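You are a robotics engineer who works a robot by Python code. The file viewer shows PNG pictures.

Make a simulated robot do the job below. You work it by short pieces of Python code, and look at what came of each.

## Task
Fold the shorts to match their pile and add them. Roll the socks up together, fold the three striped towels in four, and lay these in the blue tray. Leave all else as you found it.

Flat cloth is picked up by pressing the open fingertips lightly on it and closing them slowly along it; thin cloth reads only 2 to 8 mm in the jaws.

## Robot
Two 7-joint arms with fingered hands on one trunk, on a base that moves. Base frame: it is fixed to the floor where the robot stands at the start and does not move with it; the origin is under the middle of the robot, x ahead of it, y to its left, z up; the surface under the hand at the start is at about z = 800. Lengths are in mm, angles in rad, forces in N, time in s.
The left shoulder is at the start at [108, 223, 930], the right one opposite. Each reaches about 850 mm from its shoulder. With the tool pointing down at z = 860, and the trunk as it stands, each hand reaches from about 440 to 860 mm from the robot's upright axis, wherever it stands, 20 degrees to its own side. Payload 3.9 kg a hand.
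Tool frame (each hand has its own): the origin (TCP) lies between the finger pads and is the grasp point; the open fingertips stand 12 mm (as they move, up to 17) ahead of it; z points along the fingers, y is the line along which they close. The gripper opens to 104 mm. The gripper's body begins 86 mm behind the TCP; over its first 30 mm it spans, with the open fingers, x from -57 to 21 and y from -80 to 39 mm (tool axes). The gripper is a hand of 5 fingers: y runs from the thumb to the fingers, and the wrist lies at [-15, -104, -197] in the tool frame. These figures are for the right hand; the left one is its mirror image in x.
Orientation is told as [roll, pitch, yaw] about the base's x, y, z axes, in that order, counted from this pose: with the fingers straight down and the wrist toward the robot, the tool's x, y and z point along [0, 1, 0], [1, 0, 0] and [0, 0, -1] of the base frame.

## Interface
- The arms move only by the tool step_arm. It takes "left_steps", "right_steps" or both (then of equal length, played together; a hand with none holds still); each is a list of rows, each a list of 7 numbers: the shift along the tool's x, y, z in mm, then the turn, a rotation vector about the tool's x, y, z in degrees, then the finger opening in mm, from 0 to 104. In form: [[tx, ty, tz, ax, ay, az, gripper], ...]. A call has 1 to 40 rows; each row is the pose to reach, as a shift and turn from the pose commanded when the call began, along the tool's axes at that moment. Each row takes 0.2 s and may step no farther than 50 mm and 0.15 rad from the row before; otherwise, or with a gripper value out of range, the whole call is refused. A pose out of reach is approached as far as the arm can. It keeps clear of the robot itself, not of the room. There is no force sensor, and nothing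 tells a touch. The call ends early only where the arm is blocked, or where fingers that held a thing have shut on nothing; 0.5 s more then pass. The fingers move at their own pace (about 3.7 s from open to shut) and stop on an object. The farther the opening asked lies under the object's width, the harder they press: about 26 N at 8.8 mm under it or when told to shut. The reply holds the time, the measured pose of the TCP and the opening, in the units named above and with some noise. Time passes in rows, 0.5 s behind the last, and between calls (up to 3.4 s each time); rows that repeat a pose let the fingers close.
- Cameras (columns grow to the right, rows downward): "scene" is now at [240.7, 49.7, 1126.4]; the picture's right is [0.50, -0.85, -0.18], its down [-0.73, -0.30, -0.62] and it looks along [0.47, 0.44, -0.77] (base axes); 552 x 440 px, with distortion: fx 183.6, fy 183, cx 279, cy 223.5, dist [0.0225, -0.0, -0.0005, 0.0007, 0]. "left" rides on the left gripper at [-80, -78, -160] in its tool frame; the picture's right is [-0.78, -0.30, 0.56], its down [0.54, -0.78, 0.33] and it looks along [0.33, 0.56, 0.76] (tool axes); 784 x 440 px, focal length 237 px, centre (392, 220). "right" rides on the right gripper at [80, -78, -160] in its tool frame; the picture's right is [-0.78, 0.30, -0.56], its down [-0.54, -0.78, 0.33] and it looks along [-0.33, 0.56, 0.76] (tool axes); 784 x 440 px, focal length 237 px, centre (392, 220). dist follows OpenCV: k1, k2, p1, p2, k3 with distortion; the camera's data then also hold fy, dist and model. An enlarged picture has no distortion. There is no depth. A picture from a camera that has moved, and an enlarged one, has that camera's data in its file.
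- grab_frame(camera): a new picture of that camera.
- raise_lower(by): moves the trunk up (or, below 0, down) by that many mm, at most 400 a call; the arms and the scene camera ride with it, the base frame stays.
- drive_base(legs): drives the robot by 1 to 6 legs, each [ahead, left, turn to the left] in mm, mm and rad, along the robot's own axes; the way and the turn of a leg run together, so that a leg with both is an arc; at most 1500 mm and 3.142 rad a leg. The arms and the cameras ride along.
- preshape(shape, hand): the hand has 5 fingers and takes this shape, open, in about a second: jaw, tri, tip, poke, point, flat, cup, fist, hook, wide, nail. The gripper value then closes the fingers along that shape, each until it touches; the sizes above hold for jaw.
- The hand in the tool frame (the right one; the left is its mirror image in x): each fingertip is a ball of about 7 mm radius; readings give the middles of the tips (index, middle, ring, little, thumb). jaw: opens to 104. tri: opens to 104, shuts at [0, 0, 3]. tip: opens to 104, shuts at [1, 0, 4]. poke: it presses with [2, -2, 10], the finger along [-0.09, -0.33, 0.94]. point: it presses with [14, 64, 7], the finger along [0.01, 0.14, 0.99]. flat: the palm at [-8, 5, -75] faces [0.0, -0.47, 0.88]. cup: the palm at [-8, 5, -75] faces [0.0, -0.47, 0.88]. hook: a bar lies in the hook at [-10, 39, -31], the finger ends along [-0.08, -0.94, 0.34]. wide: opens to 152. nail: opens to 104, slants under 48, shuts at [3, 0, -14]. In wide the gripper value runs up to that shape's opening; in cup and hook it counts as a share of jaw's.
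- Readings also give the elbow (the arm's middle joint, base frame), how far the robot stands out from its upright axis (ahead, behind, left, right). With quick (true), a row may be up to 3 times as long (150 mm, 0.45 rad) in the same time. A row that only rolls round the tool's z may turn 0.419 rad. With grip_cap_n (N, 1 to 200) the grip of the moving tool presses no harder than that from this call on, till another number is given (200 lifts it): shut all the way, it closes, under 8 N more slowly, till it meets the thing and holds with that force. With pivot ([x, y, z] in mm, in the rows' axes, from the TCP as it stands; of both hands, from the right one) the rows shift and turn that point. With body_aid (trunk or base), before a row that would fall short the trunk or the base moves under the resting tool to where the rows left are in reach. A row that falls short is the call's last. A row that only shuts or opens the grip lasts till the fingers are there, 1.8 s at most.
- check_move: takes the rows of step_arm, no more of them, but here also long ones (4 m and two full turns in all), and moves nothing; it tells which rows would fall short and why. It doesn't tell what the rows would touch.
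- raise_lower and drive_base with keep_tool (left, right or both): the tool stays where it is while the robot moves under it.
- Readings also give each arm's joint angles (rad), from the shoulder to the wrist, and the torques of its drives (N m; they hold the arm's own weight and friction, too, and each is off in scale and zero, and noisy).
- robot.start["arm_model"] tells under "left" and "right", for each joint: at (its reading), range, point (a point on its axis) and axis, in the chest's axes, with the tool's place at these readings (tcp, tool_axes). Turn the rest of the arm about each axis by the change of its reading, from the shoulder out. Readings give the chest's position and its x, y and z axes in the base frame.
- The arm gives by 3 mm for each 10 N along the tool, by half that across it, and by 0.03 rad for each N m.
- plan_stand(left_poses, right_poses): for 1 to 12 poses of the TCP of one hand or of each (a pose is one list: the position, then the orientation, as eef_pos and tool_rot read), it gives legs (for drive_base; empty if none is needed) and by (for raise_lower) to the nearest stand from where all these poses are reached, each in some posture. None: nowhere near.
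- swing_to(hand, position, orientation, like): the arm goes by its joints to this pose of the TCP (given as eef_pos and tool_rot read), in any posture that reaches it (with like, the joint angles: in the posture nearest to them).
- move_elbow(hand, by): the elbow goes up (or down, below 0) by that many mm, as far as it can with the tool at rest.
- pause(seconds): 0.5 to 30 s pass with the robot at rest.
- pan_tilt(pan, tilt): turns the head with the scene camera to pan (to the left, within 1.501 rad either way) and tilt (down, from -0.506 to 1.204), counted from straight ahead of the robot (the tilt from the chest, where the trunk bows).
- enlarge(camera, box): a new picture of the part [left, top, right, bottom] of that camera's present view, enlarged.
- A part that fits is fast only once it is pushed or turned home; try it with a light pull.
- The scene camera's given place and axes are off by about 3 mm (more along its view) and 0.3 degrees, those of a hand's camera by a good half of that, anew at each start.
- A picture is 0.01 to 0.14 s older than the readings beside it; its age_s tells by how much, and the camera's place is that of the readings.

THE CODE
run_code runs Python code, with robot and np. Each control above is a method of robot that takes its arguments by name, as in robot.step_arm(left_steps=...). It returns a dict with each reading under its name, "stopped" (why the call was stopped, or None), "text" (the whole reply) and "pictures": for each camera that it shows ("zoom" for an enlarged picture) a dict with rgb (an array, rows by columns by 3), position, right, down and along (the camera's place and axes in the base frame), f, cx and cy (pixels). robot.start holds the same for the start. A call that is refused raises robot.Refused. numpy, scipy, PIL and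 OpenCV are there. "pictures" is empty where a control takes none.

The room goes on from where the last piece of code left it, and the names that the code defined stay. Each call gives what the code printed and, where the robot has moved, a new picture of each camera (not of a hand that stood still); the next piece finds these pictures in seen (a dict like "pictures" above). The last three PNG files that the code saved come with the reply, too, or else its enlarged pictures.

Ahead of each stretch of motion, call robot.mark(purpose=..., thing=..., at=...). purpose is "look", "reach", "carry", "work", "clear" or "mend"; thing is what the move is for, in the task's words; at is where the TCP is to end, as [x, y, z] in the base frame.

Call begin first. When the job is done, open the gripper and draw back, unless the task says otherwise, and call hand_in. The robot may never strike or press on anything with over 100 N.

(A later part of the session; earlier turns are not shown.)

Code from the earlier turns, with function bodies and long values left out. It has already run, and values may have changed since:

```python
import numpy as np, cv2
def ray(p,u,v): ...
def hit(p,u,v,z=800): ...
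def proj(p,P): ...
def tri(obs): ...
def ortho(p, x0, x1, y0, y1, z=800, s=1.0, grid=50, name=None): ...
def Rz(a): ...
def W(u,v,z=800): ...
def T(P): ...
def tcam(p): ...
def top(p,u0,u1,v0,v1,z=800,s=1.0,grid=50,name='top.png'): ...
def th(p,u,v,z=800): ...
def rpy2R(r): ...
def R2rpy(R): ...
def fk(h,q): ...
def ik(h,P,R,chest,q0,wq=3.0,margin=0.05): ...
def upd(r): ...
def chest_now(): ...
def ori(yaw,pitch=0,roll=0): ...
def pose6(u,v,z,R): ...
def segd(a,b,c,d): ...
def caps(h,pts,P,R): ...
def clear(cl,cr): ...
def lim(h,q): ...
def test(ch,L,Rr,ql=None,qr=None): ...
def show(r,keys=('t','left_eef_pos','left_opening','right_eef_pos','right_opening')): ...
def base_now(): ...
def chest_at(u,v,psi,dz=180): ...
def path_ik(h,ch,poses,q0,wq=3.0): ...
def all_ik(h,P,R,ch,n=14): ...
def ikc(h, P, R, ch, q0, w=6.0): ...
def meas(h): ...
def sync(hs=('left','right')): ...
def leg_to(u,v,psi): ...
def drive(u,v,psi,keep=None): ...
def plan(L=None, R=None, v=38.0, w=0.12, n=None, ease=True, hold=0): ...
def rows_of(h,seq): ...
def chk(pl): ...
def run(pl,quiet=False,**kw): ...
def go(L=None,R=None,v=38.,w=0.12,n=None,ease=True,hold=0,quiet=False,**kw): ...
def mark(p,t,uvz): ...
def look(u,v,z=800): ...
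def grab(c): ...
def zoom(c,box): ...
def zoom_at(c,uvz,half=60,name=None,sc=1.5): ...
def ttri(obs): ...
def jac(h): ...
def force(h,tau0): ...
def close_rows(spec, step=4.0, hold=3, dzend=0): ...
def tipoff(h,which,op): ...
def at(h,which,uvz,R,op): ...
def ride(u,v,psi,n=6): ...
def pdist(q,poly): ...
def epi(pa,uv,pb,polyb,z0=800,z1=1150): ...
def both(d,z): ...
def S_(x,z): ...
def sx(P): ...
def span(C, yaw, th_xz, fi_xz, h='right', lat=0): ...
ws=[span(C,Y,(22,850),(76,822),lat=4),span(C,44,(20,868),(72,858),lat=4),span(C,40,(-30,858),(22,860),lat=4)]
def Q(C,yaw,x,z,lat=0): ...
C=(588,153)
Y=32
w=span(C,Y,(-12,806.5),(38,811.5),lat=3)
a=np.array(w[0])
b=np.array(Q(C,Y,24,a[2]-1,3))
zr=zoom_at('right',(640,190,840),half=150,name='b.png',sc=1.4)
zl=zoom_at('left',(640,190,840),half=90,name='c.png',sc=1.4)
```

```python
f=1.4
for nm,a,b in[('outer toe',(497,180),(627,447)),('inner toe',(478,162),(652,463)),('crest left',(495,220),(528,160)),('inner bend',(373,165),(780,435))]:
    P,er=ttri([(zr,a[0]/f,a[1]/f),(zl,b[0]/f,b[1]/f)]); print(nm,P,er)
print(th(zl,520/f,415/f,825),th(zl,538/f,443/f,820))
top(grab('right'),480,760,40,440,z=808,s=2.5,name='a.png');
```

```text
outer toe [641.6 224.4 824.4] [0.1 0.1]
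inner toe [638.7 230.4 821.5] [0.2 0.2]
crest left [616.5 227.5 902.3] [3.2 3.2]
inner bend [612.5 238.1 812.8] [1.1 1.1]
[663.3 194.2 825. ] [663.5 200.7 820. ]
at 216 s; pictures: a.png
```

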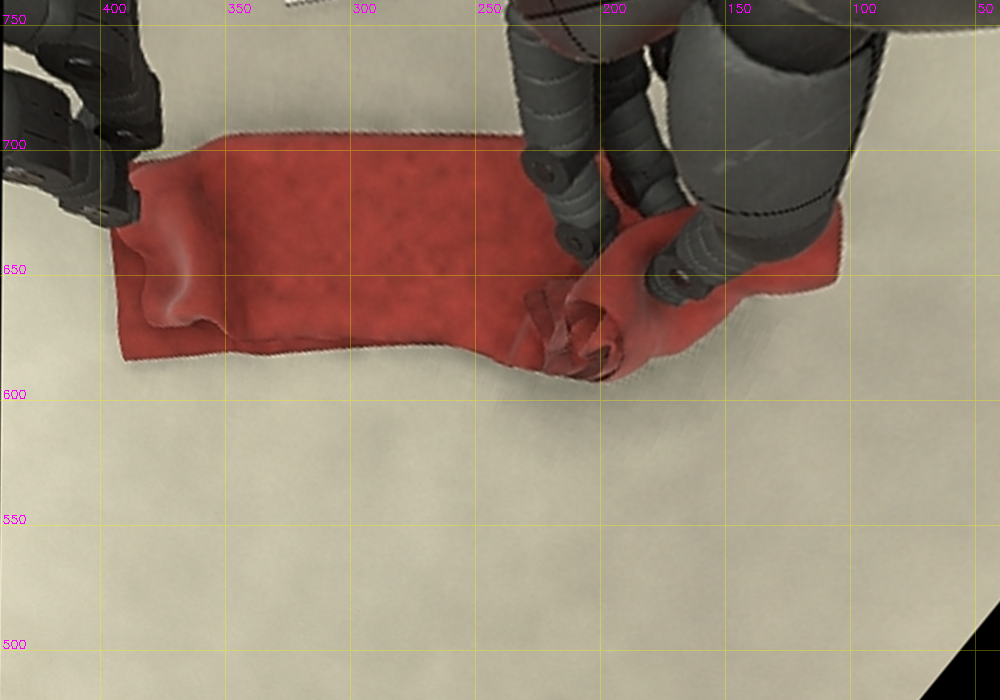

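```python
mark('work','socks',(658,212,824))
pl=plan(L=[((630,440,925),),((615,470,935),),((615,470,935),)],
        R=[((632,187,874),ori(44,-55)),((648,203,852),ori(50,-55)),((660,218,838),ori(55,-40))],v=12,w=0.09)
c=chk(pl)
if 'short' not in c['text']:
    run(pl)
    zl=zoom_at('left',(650,205,830),half=70,name='a.png',sc=1.4)
    C2=(660,216); Y=55
    go(R=[(Q(C2,Y,-2,829),ori(Y,-10),0),span(C2,Y,(-22,829),(8,824)),span(C2,Y,(-45,832),(12,828)),span(C2,Y,(-50,862),(14,862))],v=6,w=0.1)
    zr=zoom_at('right',(645,195,820),half=150,name='b.png',sc=1.4)
    zl=zoom_at('left',(645,195,820),half=70,name='c.png',sc=1.4)
```

```text
CHECK: every row is in reach
left fingertips at the last pose, as now bent (base frame): [[393.0, 639.0, 932.0], [409.0, 645.0, 932.0], [425.0, 651.0, 936.0], [438.0, 655.0, 948.0], [370.0, 705.0, 931.0]]
right fingertips at the last pose, as now bent (base frame): [[513.0, 467.0, 826.0], [537.0, 461.0, 828.0], [551.0, 455.0, 836.0], [567.0, 461.0, 844.0], [520.0, 454.0, 841.0]]
t=219.6 | L [614.9 470.3 935.3] op 55.9 | R [659.6 218.4 838.2] op 1.9
    left meas-cmd [-0.1  0.3  0.3] rot [ 0.  0. -0.] q [1.267, 1.07, -1.105, 1.789, 1.941, -1.311, -0.906] elbow [ 379.3  747.4 1084. ]
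    right meas-cmd [-0.4  0.4  0.2] rot [-0.2  0.2  0.1] q [1.466, 0.15, -1.555, 1.211, 1.422, -1.553, 0.101] elbow [ 533.3   -6.2 1082. ]
t=224.9 | L [615.  470.3 935.2] op 55.9 | R [649.3 202.3 865.3] op 48.1
    right meas-cmd [-0.5  0.9 -0.2] rot [-0.3 -0.1 -0.1] q [1.299, 0.675, -1.389, 1.888, 1.145, -0.974, 0.267] elbow [ 464.5 -167.1 1053. ]
at 225 s; pictures: scene, right, left, a.png, b.png, c.png
```

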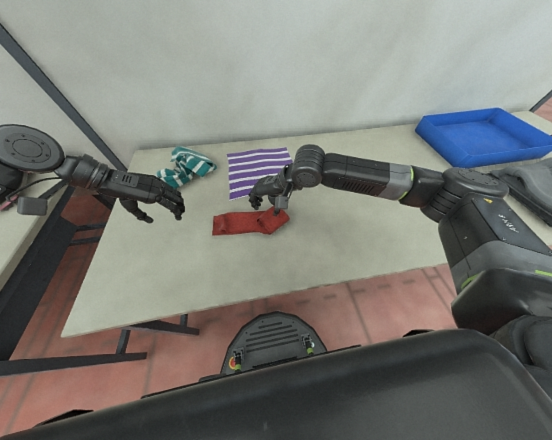

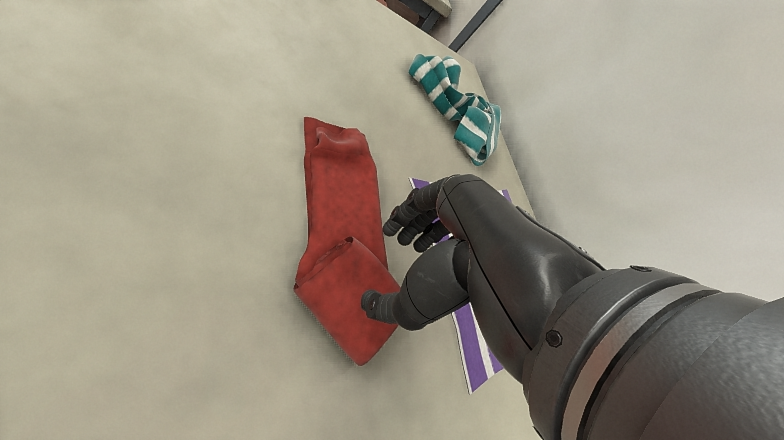

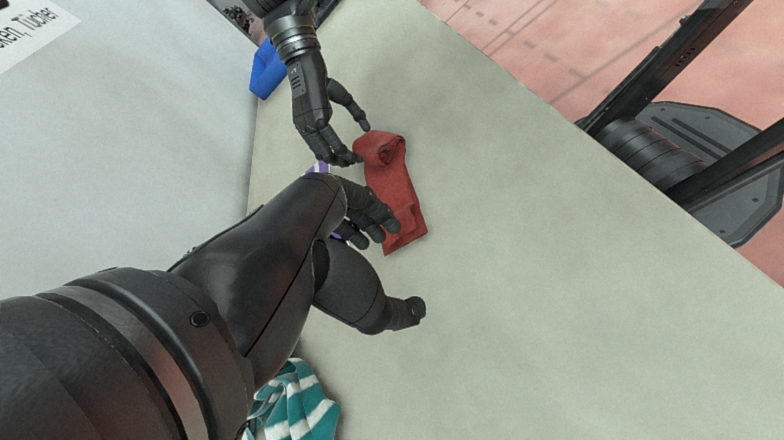

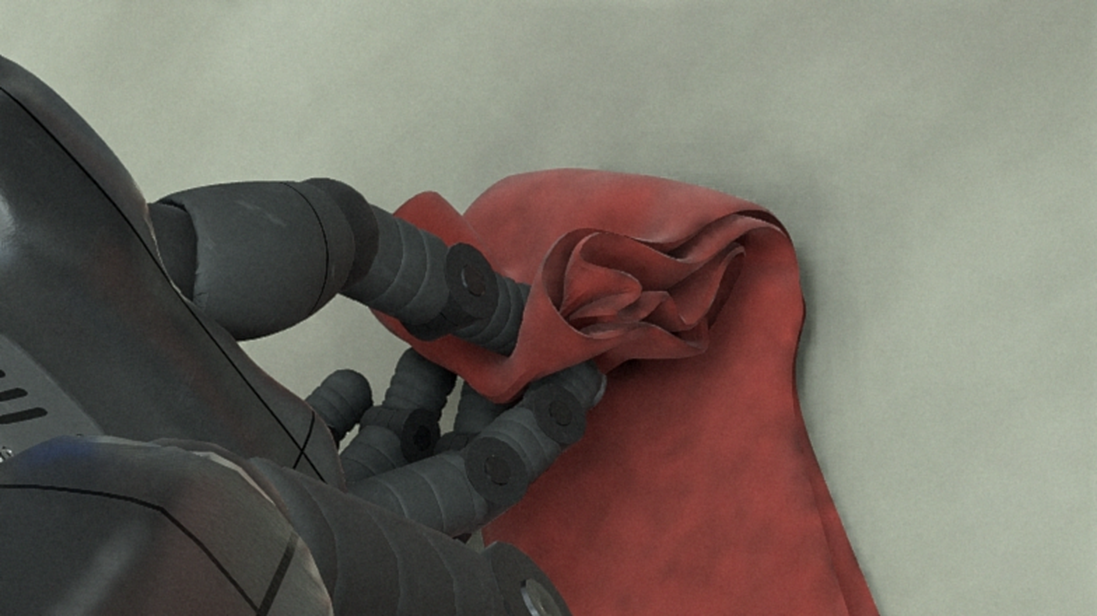

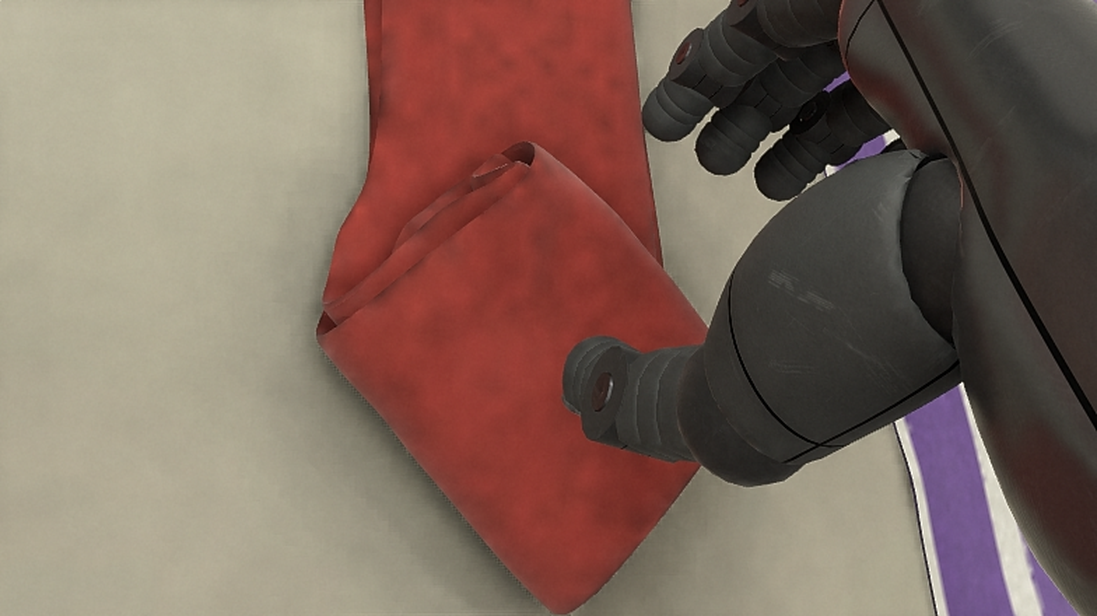

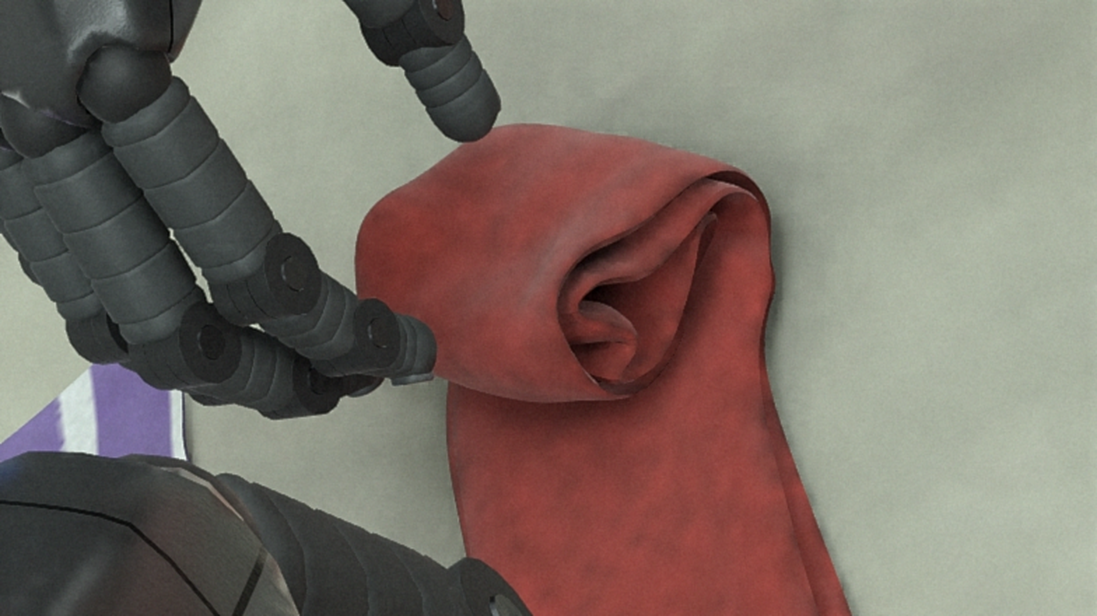

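```python
for nm,a,b in[('rear left',(318,335),(768,200)),('front left',(532,143),(625,395))]:
    P,er=ttri([(zr,a[0]/f,a[1]/f),(zl,b[0]/f,b[1]/f)]); print(nm,P,er)
print('rear right',th(zr,560/f,612/f,812),'front right',th(zl,362/f,225/f,820))
zs=zoom_at('scene',(650,260,815),half=46,name='b.png',sc=2)
top(zs,540,760,80,440,z=815,s=3,name='a.png');
```

```text
rear left [589.6 199.8 810.4] [1.1 1.1]
front left [638.6 237.9 825.9] [5.1 5.1]
rear right [638.  126.8 812. ] front right [688.7 113.  820. ]
at 225 s; pictures: b.png, a.png
```

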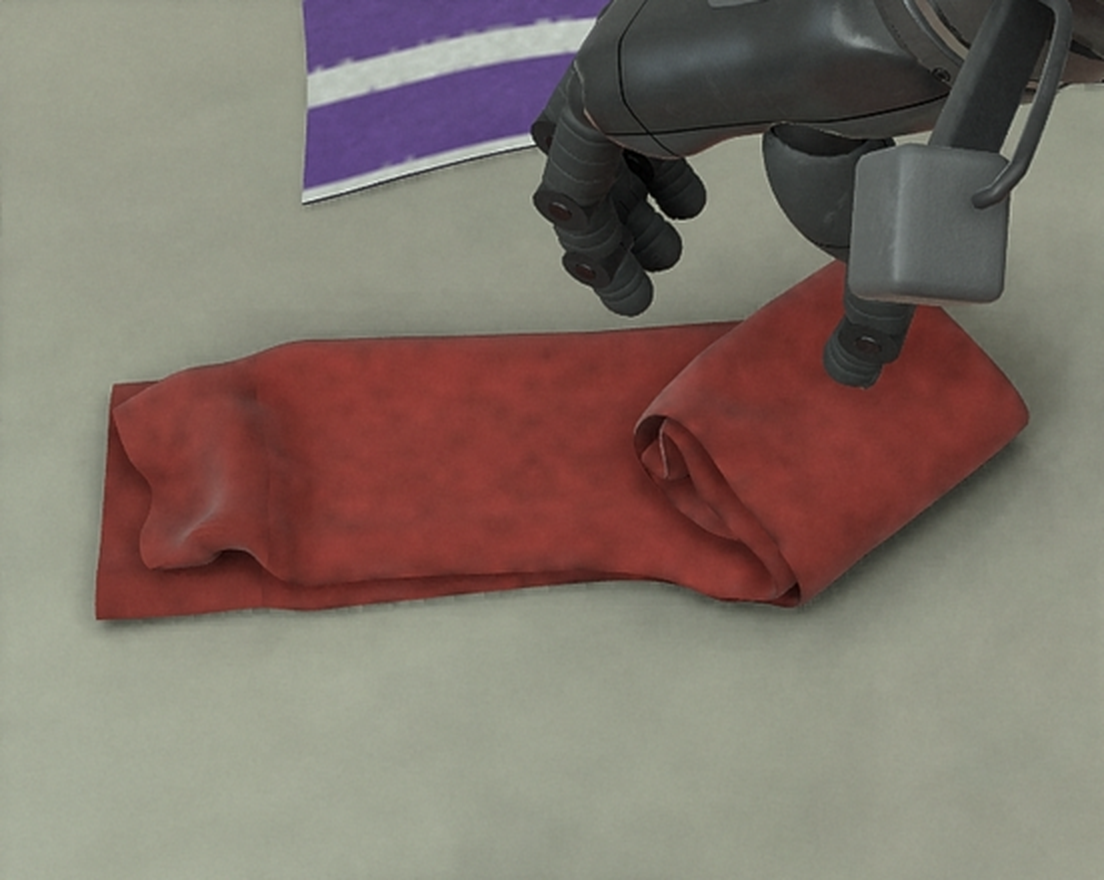

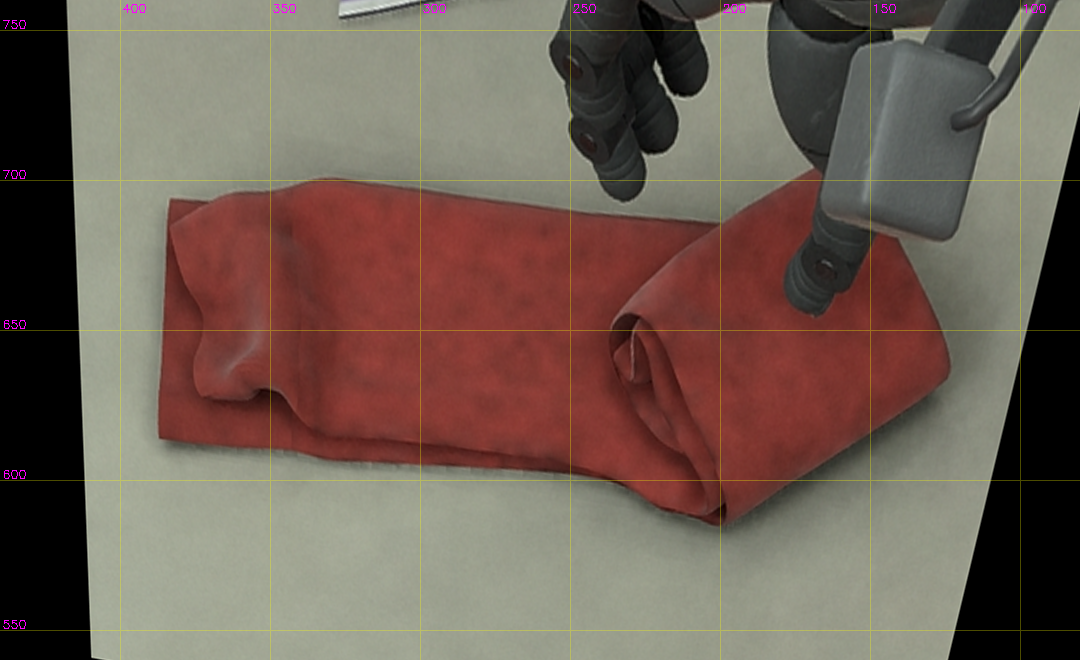

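```python
C=(612.5,163); Y=35
mark('work','socks',(649,240,843))
w=span(C,Y,(-13,806.5),(36,815),lat=4)
go(R=[span(C,Y,(-15,848),(36,855),lat=4),w],v=12)
a=np.array(w[0]); b=np.array(Q(C,Y,21,a[2]-2,4))
run(close_rows({'right':(a,b,ori(Y,5))},step=4))
zl=zoom_at('left',(635,180,820),half=70,name='a.png',sc=1.4)
pl=plan(R=[(Q(C,Y,25,835,4),ori(Y+5,-5)),((643,203,864),ori(60,-25)),((649,242,846),ori(82,-50))],v=10,w=0.1)
c=chk(pl)
if 'short' not in c['text']: run(pl)
zs=zoom_at('scene',(650,260,815),half=46,name='b.png',sc=2)
zl=zoom_at('left',(645,230,830),half=70,name='c.png',sc=1.4)
```

```text
t=227.4 | L [614.1 470.  935.6] op 55.9 | R [619.1 173.2 817.7] op 36.8
    right meas-cmd [-0.2  0.6  3.5] rot [ 0.3 -0.3  0. ] q [0.997, 0.824, -1.363, 2.136, 0.457, -0.927, 0.86] elbow [ 402.4 -203.9 1001. ]
t=230.6 | L [613.7 470.4 935.8] op 55.9 | R [627.9 180.2 819.8] op 9.9
    right meas-cmd [0.5 1.9 7.6] rot [ 0.7 -0.6  0.3] q [1.08, 0.754, -1.375, 2.065, 0.621, -1.011, 0.792] elbow [ 426.9 -187.  1010. ]
CHECK: every row is in reach
right fingertips at the last pose, as now bent (base frame): [[497.0, 479.0, 834.0], [514.0, 483.0, 837.0], [530.0, 486.0, 840.0], [542.0, 501.0, 847.0], [503.0, 475.0, 848.0]]
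t=234.4 | L [615.  470.4 935.3] op 55.9 | R [649.1 242.7 846. ] op 0.0
    right meas-cmd [0.1 0.7 0. ] rot [-0.1  0.2 -0.2] q [1.485, -0.038, -1.614, 1.107, 1.391, -1.686, -0.278] elbow [ 534.2   55.3 1088. ]
at 234 s; pictures: scene, right, a.png, b.png, c.png
```

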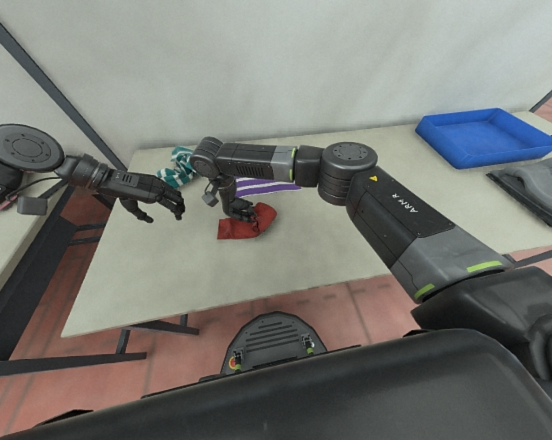

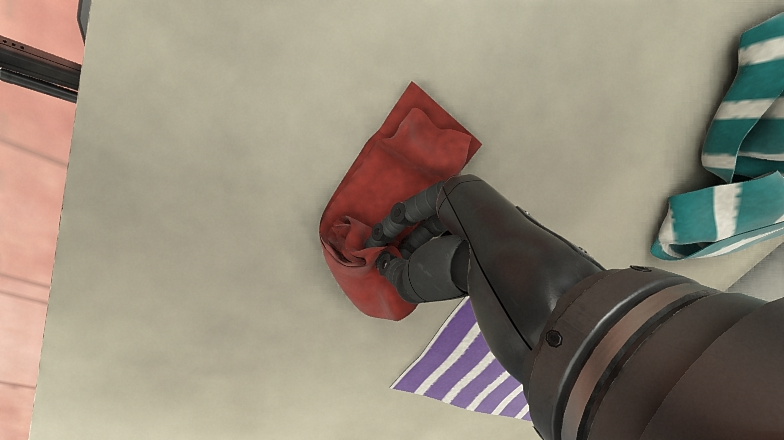

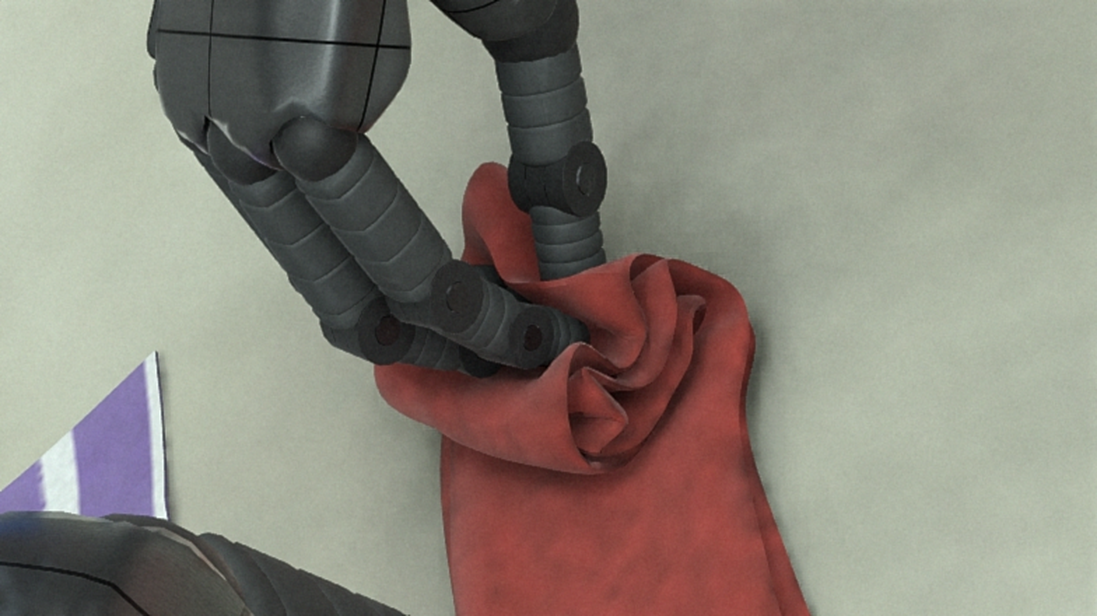

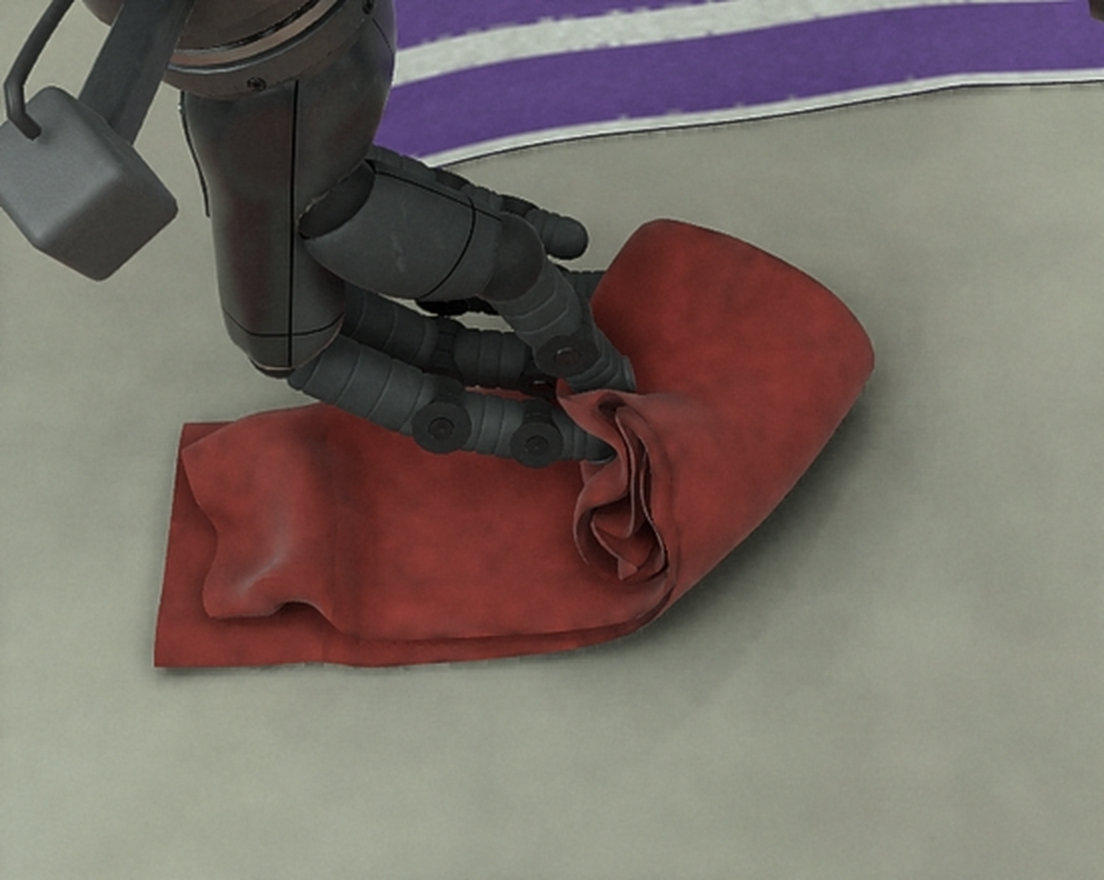

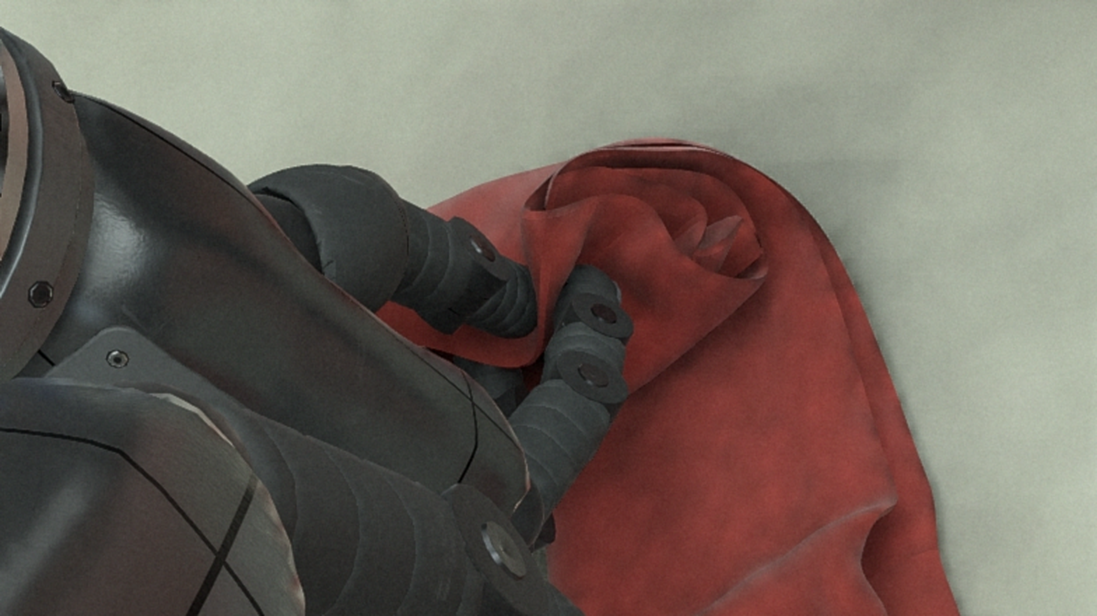

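```python
C2=(655,268); Y=75
pl=plan(R=[((655,268,842),ori(82,-50),0),span(C2,Y,(-4,848),(22,828)),span(C2,Y,(-2,838),(50,828)),span(C2,Y,(-12,872),(52,872))],v=7,w=0.1)
c=chk(pl)
if 'short' not in c['text']: run(pl)
zs=zoom_at('scene',(650,260,815),half=46,name='b.png',sc=2)
zl=zoom_at('left',(645,230,830),half=70,name='c.png',sc=1.4)
top(grab('right'),540,760,80,440,z=815,s=3,name='a.png');
```

```text
CHECK: every row is in reach
right fingertips at the last pose, as now bent (base frame): [[481.0, 527.0, 872.0], [508.0, 530.0, 872.0], [525.0, 526.0, 875.0], [538.0, 530.0, 888.0], [495.0, 521.0, 876.0]]
t=238.8 | L [614.9 470.3 935.2] op 55.9 | R [660.1 288.5 875.5] op 49.1
    right meas-cmd [-0.1  1.   0. ] rot [-0.3  0.1  0. ] q [1.302, 0.4, -1.319, 1.609, 1.381, -1.04, -0.185] elbow [ 504.6  -87.4 1041. ]
at 239 s; pictures: scene, right, b.png, c.png, a.png
```

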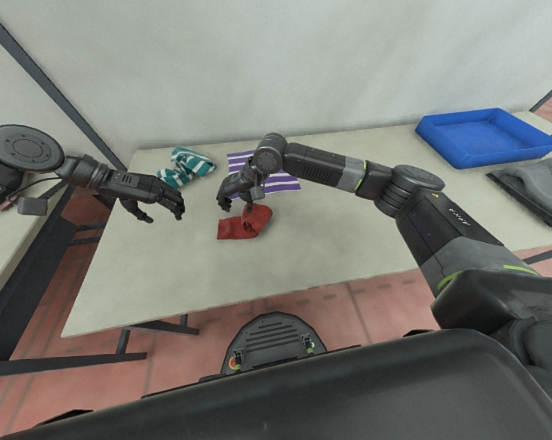

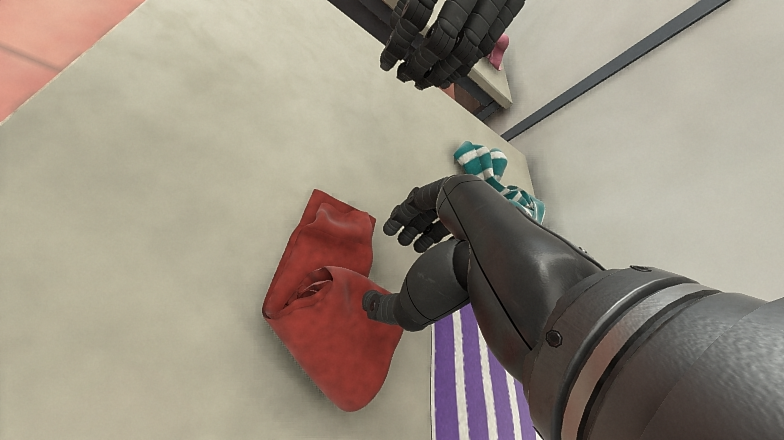

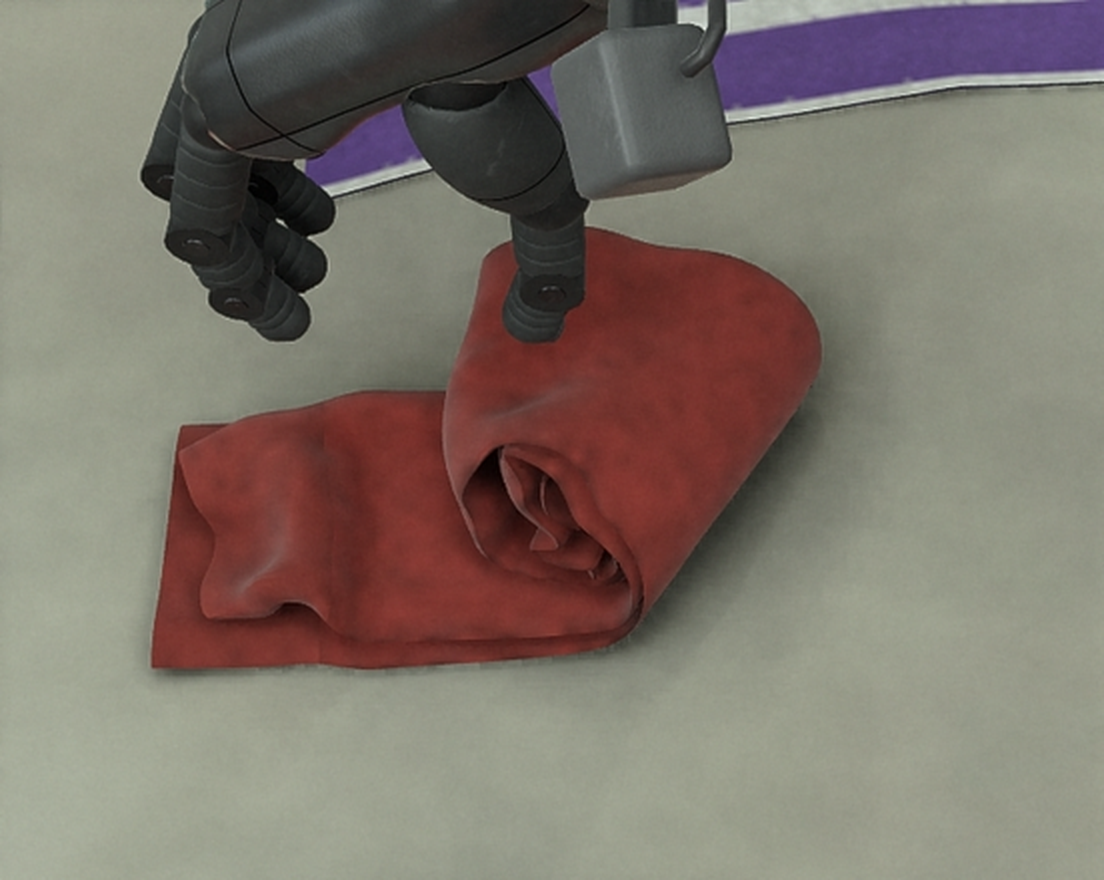

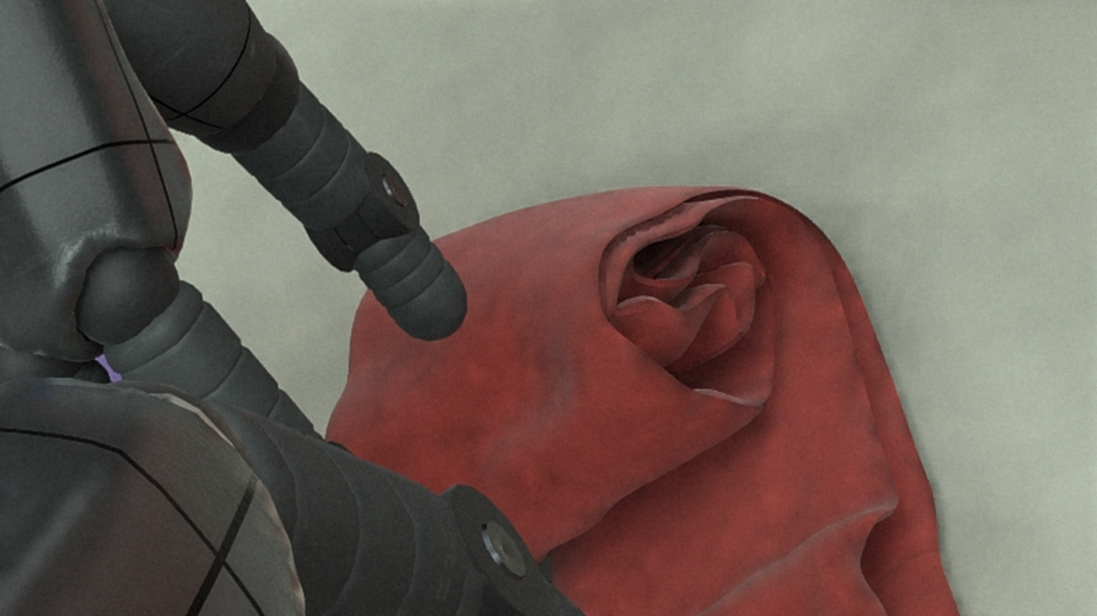

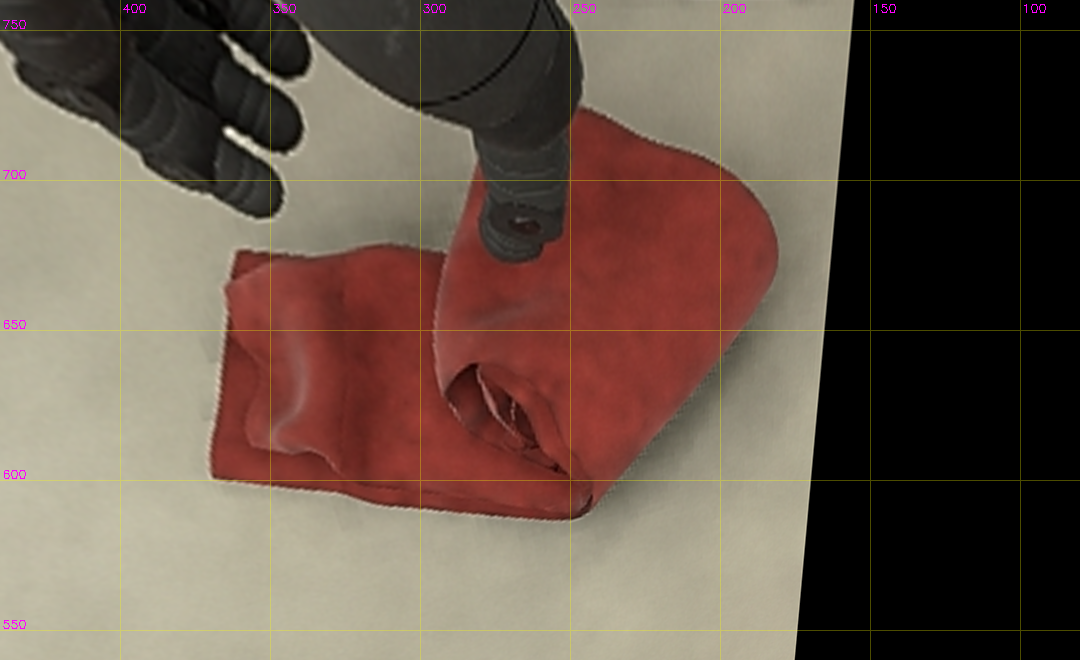

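```python
C=(646,207); Y=60
mark('work','socks',(636,338,845))
w=span(C,Y,(-13,806.5),(38,822))
go(L=[((600,520,945),),((595,560,950),),((595,560,950),)],R=[span(C,Y+5,(5,880),(66,884)),span(C,Y,(-20,850),(40,868)),w],v=15)
a=np.array(w[0]); b=np.array(Q(C,Y,22,814.5))
run(close_rows({'right':(a,b,ori(Y,12))},step=4))
zl=zoom_at('left',(650,230,820),half=66,name='a.png',sc=1.4)
pl=plan(R=[((656,232,840),ori(Y+5,-3)),((648,280,870),ori(78,-25)),((634,340,848),ori(88,-48))],v=11,w=0.1)
c=chk(pl)
if 'short' not in c['text']: run(pl)
zs=zoom_at('scene',(640,310,815),half=46,name='b.png',sc=2)
zl=zoom_at('left',(640,320,830),half=70,name='c.png',sc=1.4)
```

```text
t=241.7 | L [594.5 560.2 950. ] op 55.9 | R [651.5 218.3 819.7] op 30.4
    left meas-cmd [-0.5  0.2  0. ] rot [ 0.  -0.1  0. ] q [1.248, 1.26, -1.07, 1.726, 2.072, -1.412, -1.122] elbow [ 326.3  776.2 1104. ]
    right meas-cmd [-0.3  1.2  2.1] rot [-0.  -0.1 -0.2] q [0.972, 0.733, -1.25, 1.859, 1.066, -0.597, 0.002] elbow [ 415.8 -182.4  986. ]
t=245.4 | L [593.7 560.3 950.2] op 55.9 | R [656.3 227.9 820.7] op 10.5
    right meas-cmd [-0.7  1.8  6.2] rot [ 0.3 -0.2 -0. ] q [1.037, 0.66, -1.265, 1.815, 1.072, -0.738, 0.037] elbow [ 436.9 -163.1  992. ]
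CHECK: every row is in reach
right fingertips at the last pose, as now bent (base frame): [[447.0, 565.0, 835.0], [460.0, 570.0, 837.0], [477.0, 575.0, 841.0], [487.0, 588.0, 850.0], [456.0, 553.0, 855.0]]
t=249.2 | L [595.  560.4 949.7] op 55.9 | R [633.8 340.9 848. ] op 0.6
    right meas-cmd [-0.2  0.9  0. ] rot [-0.1  0.2 -0.1] q [1.471, -0.325, -1.597, 0.829, 1.368, -1.66, -0.379] elbow [ 511.6  146.1 1088. ]
at 250 s; pictures: scene, right, left, a.png, b.png, c.png
```

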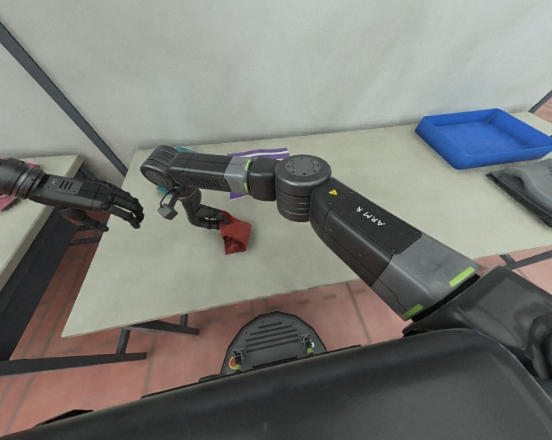

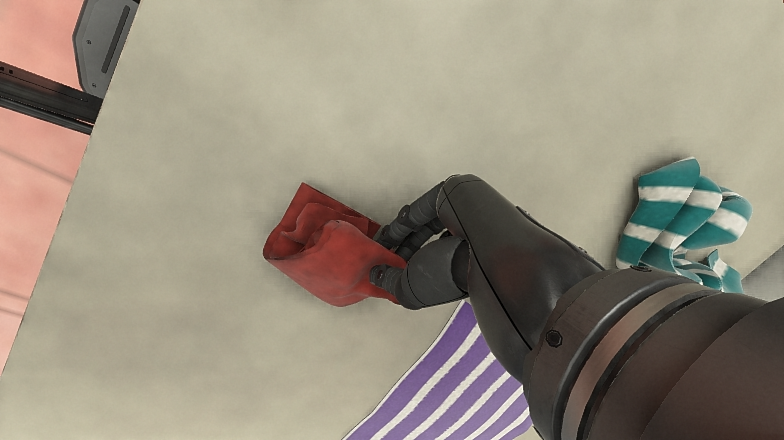

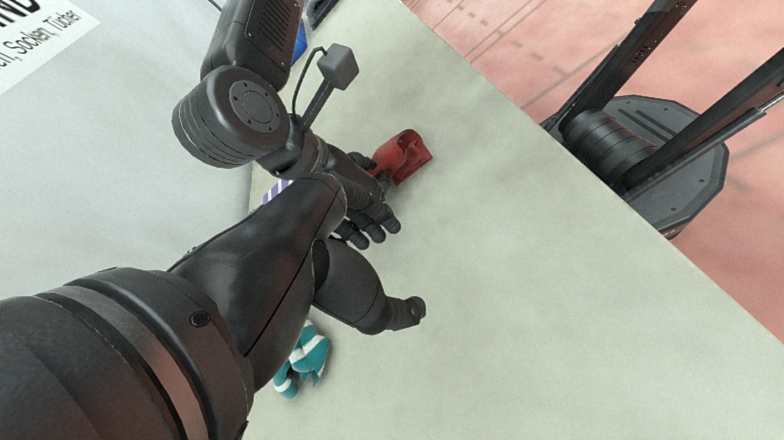

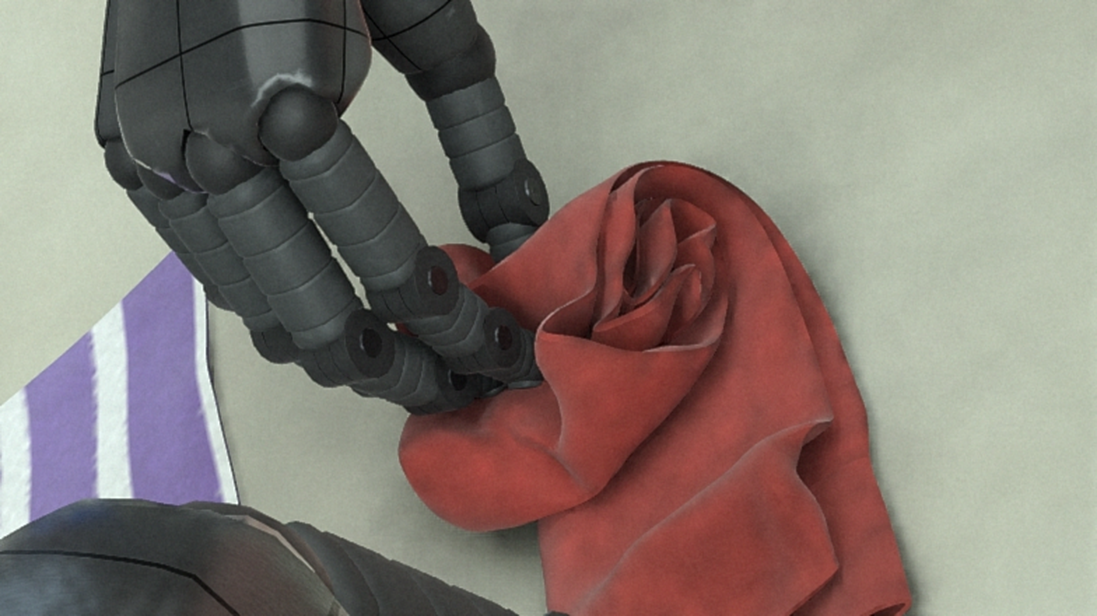

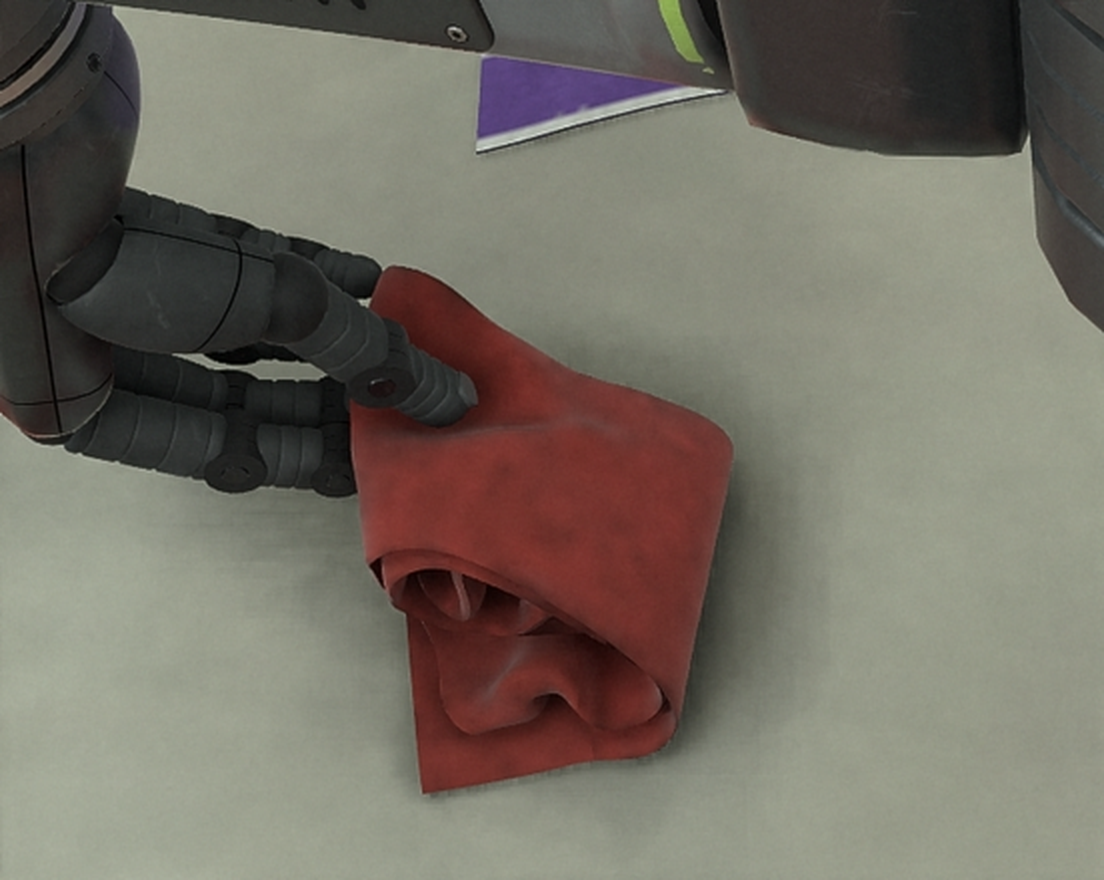

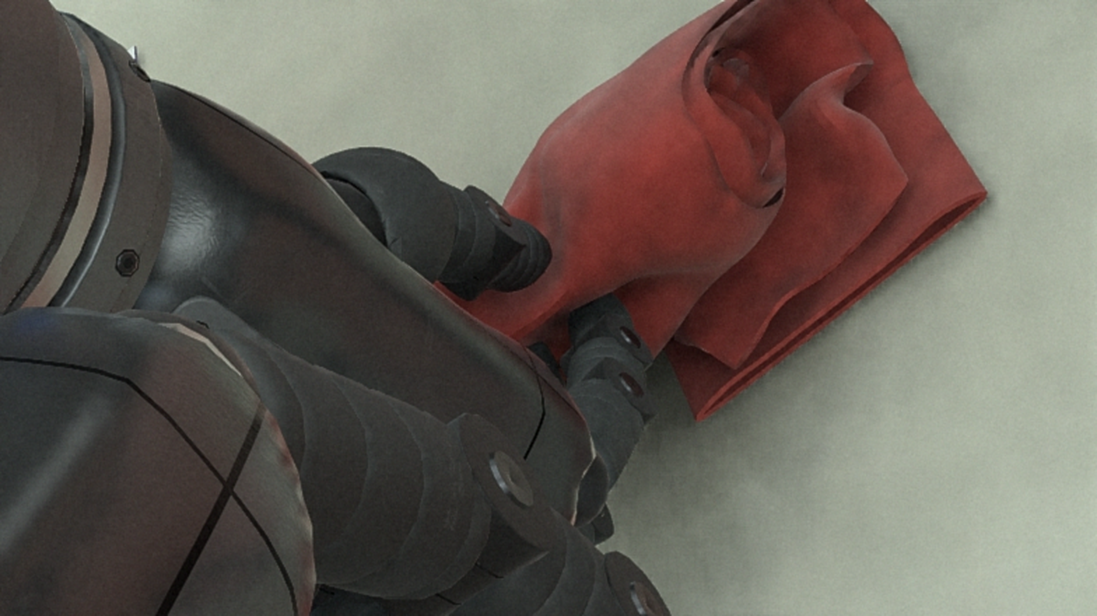

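```python
C2=(610,332); Y=90
pl=plan(R=[((612,333,844),ori(88,-46),0),span(C2,Y,(-6,850),(24,828)),span(C2,Y,(-10,845),(50,830)),span(C2,Y,(-30,885),(50,885))],v=7,w=0.1)
c=chk(pl)
if 'short' not in c['text']: run(pl)
zs=zoom_at('scene',(620,310,815),half=46,name='b.png',sc=2)
zl=zoom_at('left',(610,310,830),half=70,name='c.png',sc=1.4)
zr=zoom_at('right',(610,310,830),half=130,name='a.png',sc=1.4)
```

```text
CHECK: every row is in reach
right fingertips at the last pose, as now bent (base frame): [[418.0, 559.0, 884.0], [437.0, 566.0, 886.0], [454.0, 566.0, 888.0], [468.0, 573.0, 901.0], [433.0, 541.0, 885.0]]
t=254.1 | L [595.  560.3 949.7] op 55.9 | R [609.3 343.  888.3] op 65.1
    right meas-cmd [-0.7  0.8 -0.2] rot [-0.2  0.1  0.1] q [1.285, 0.262, -1.283, 1.607, 1.445, -1.136, -0.34] elbow [ 514.2  -43.7 1034. ]
at 254 s; pictures: scene, right, b.png, c.png, a.png
```

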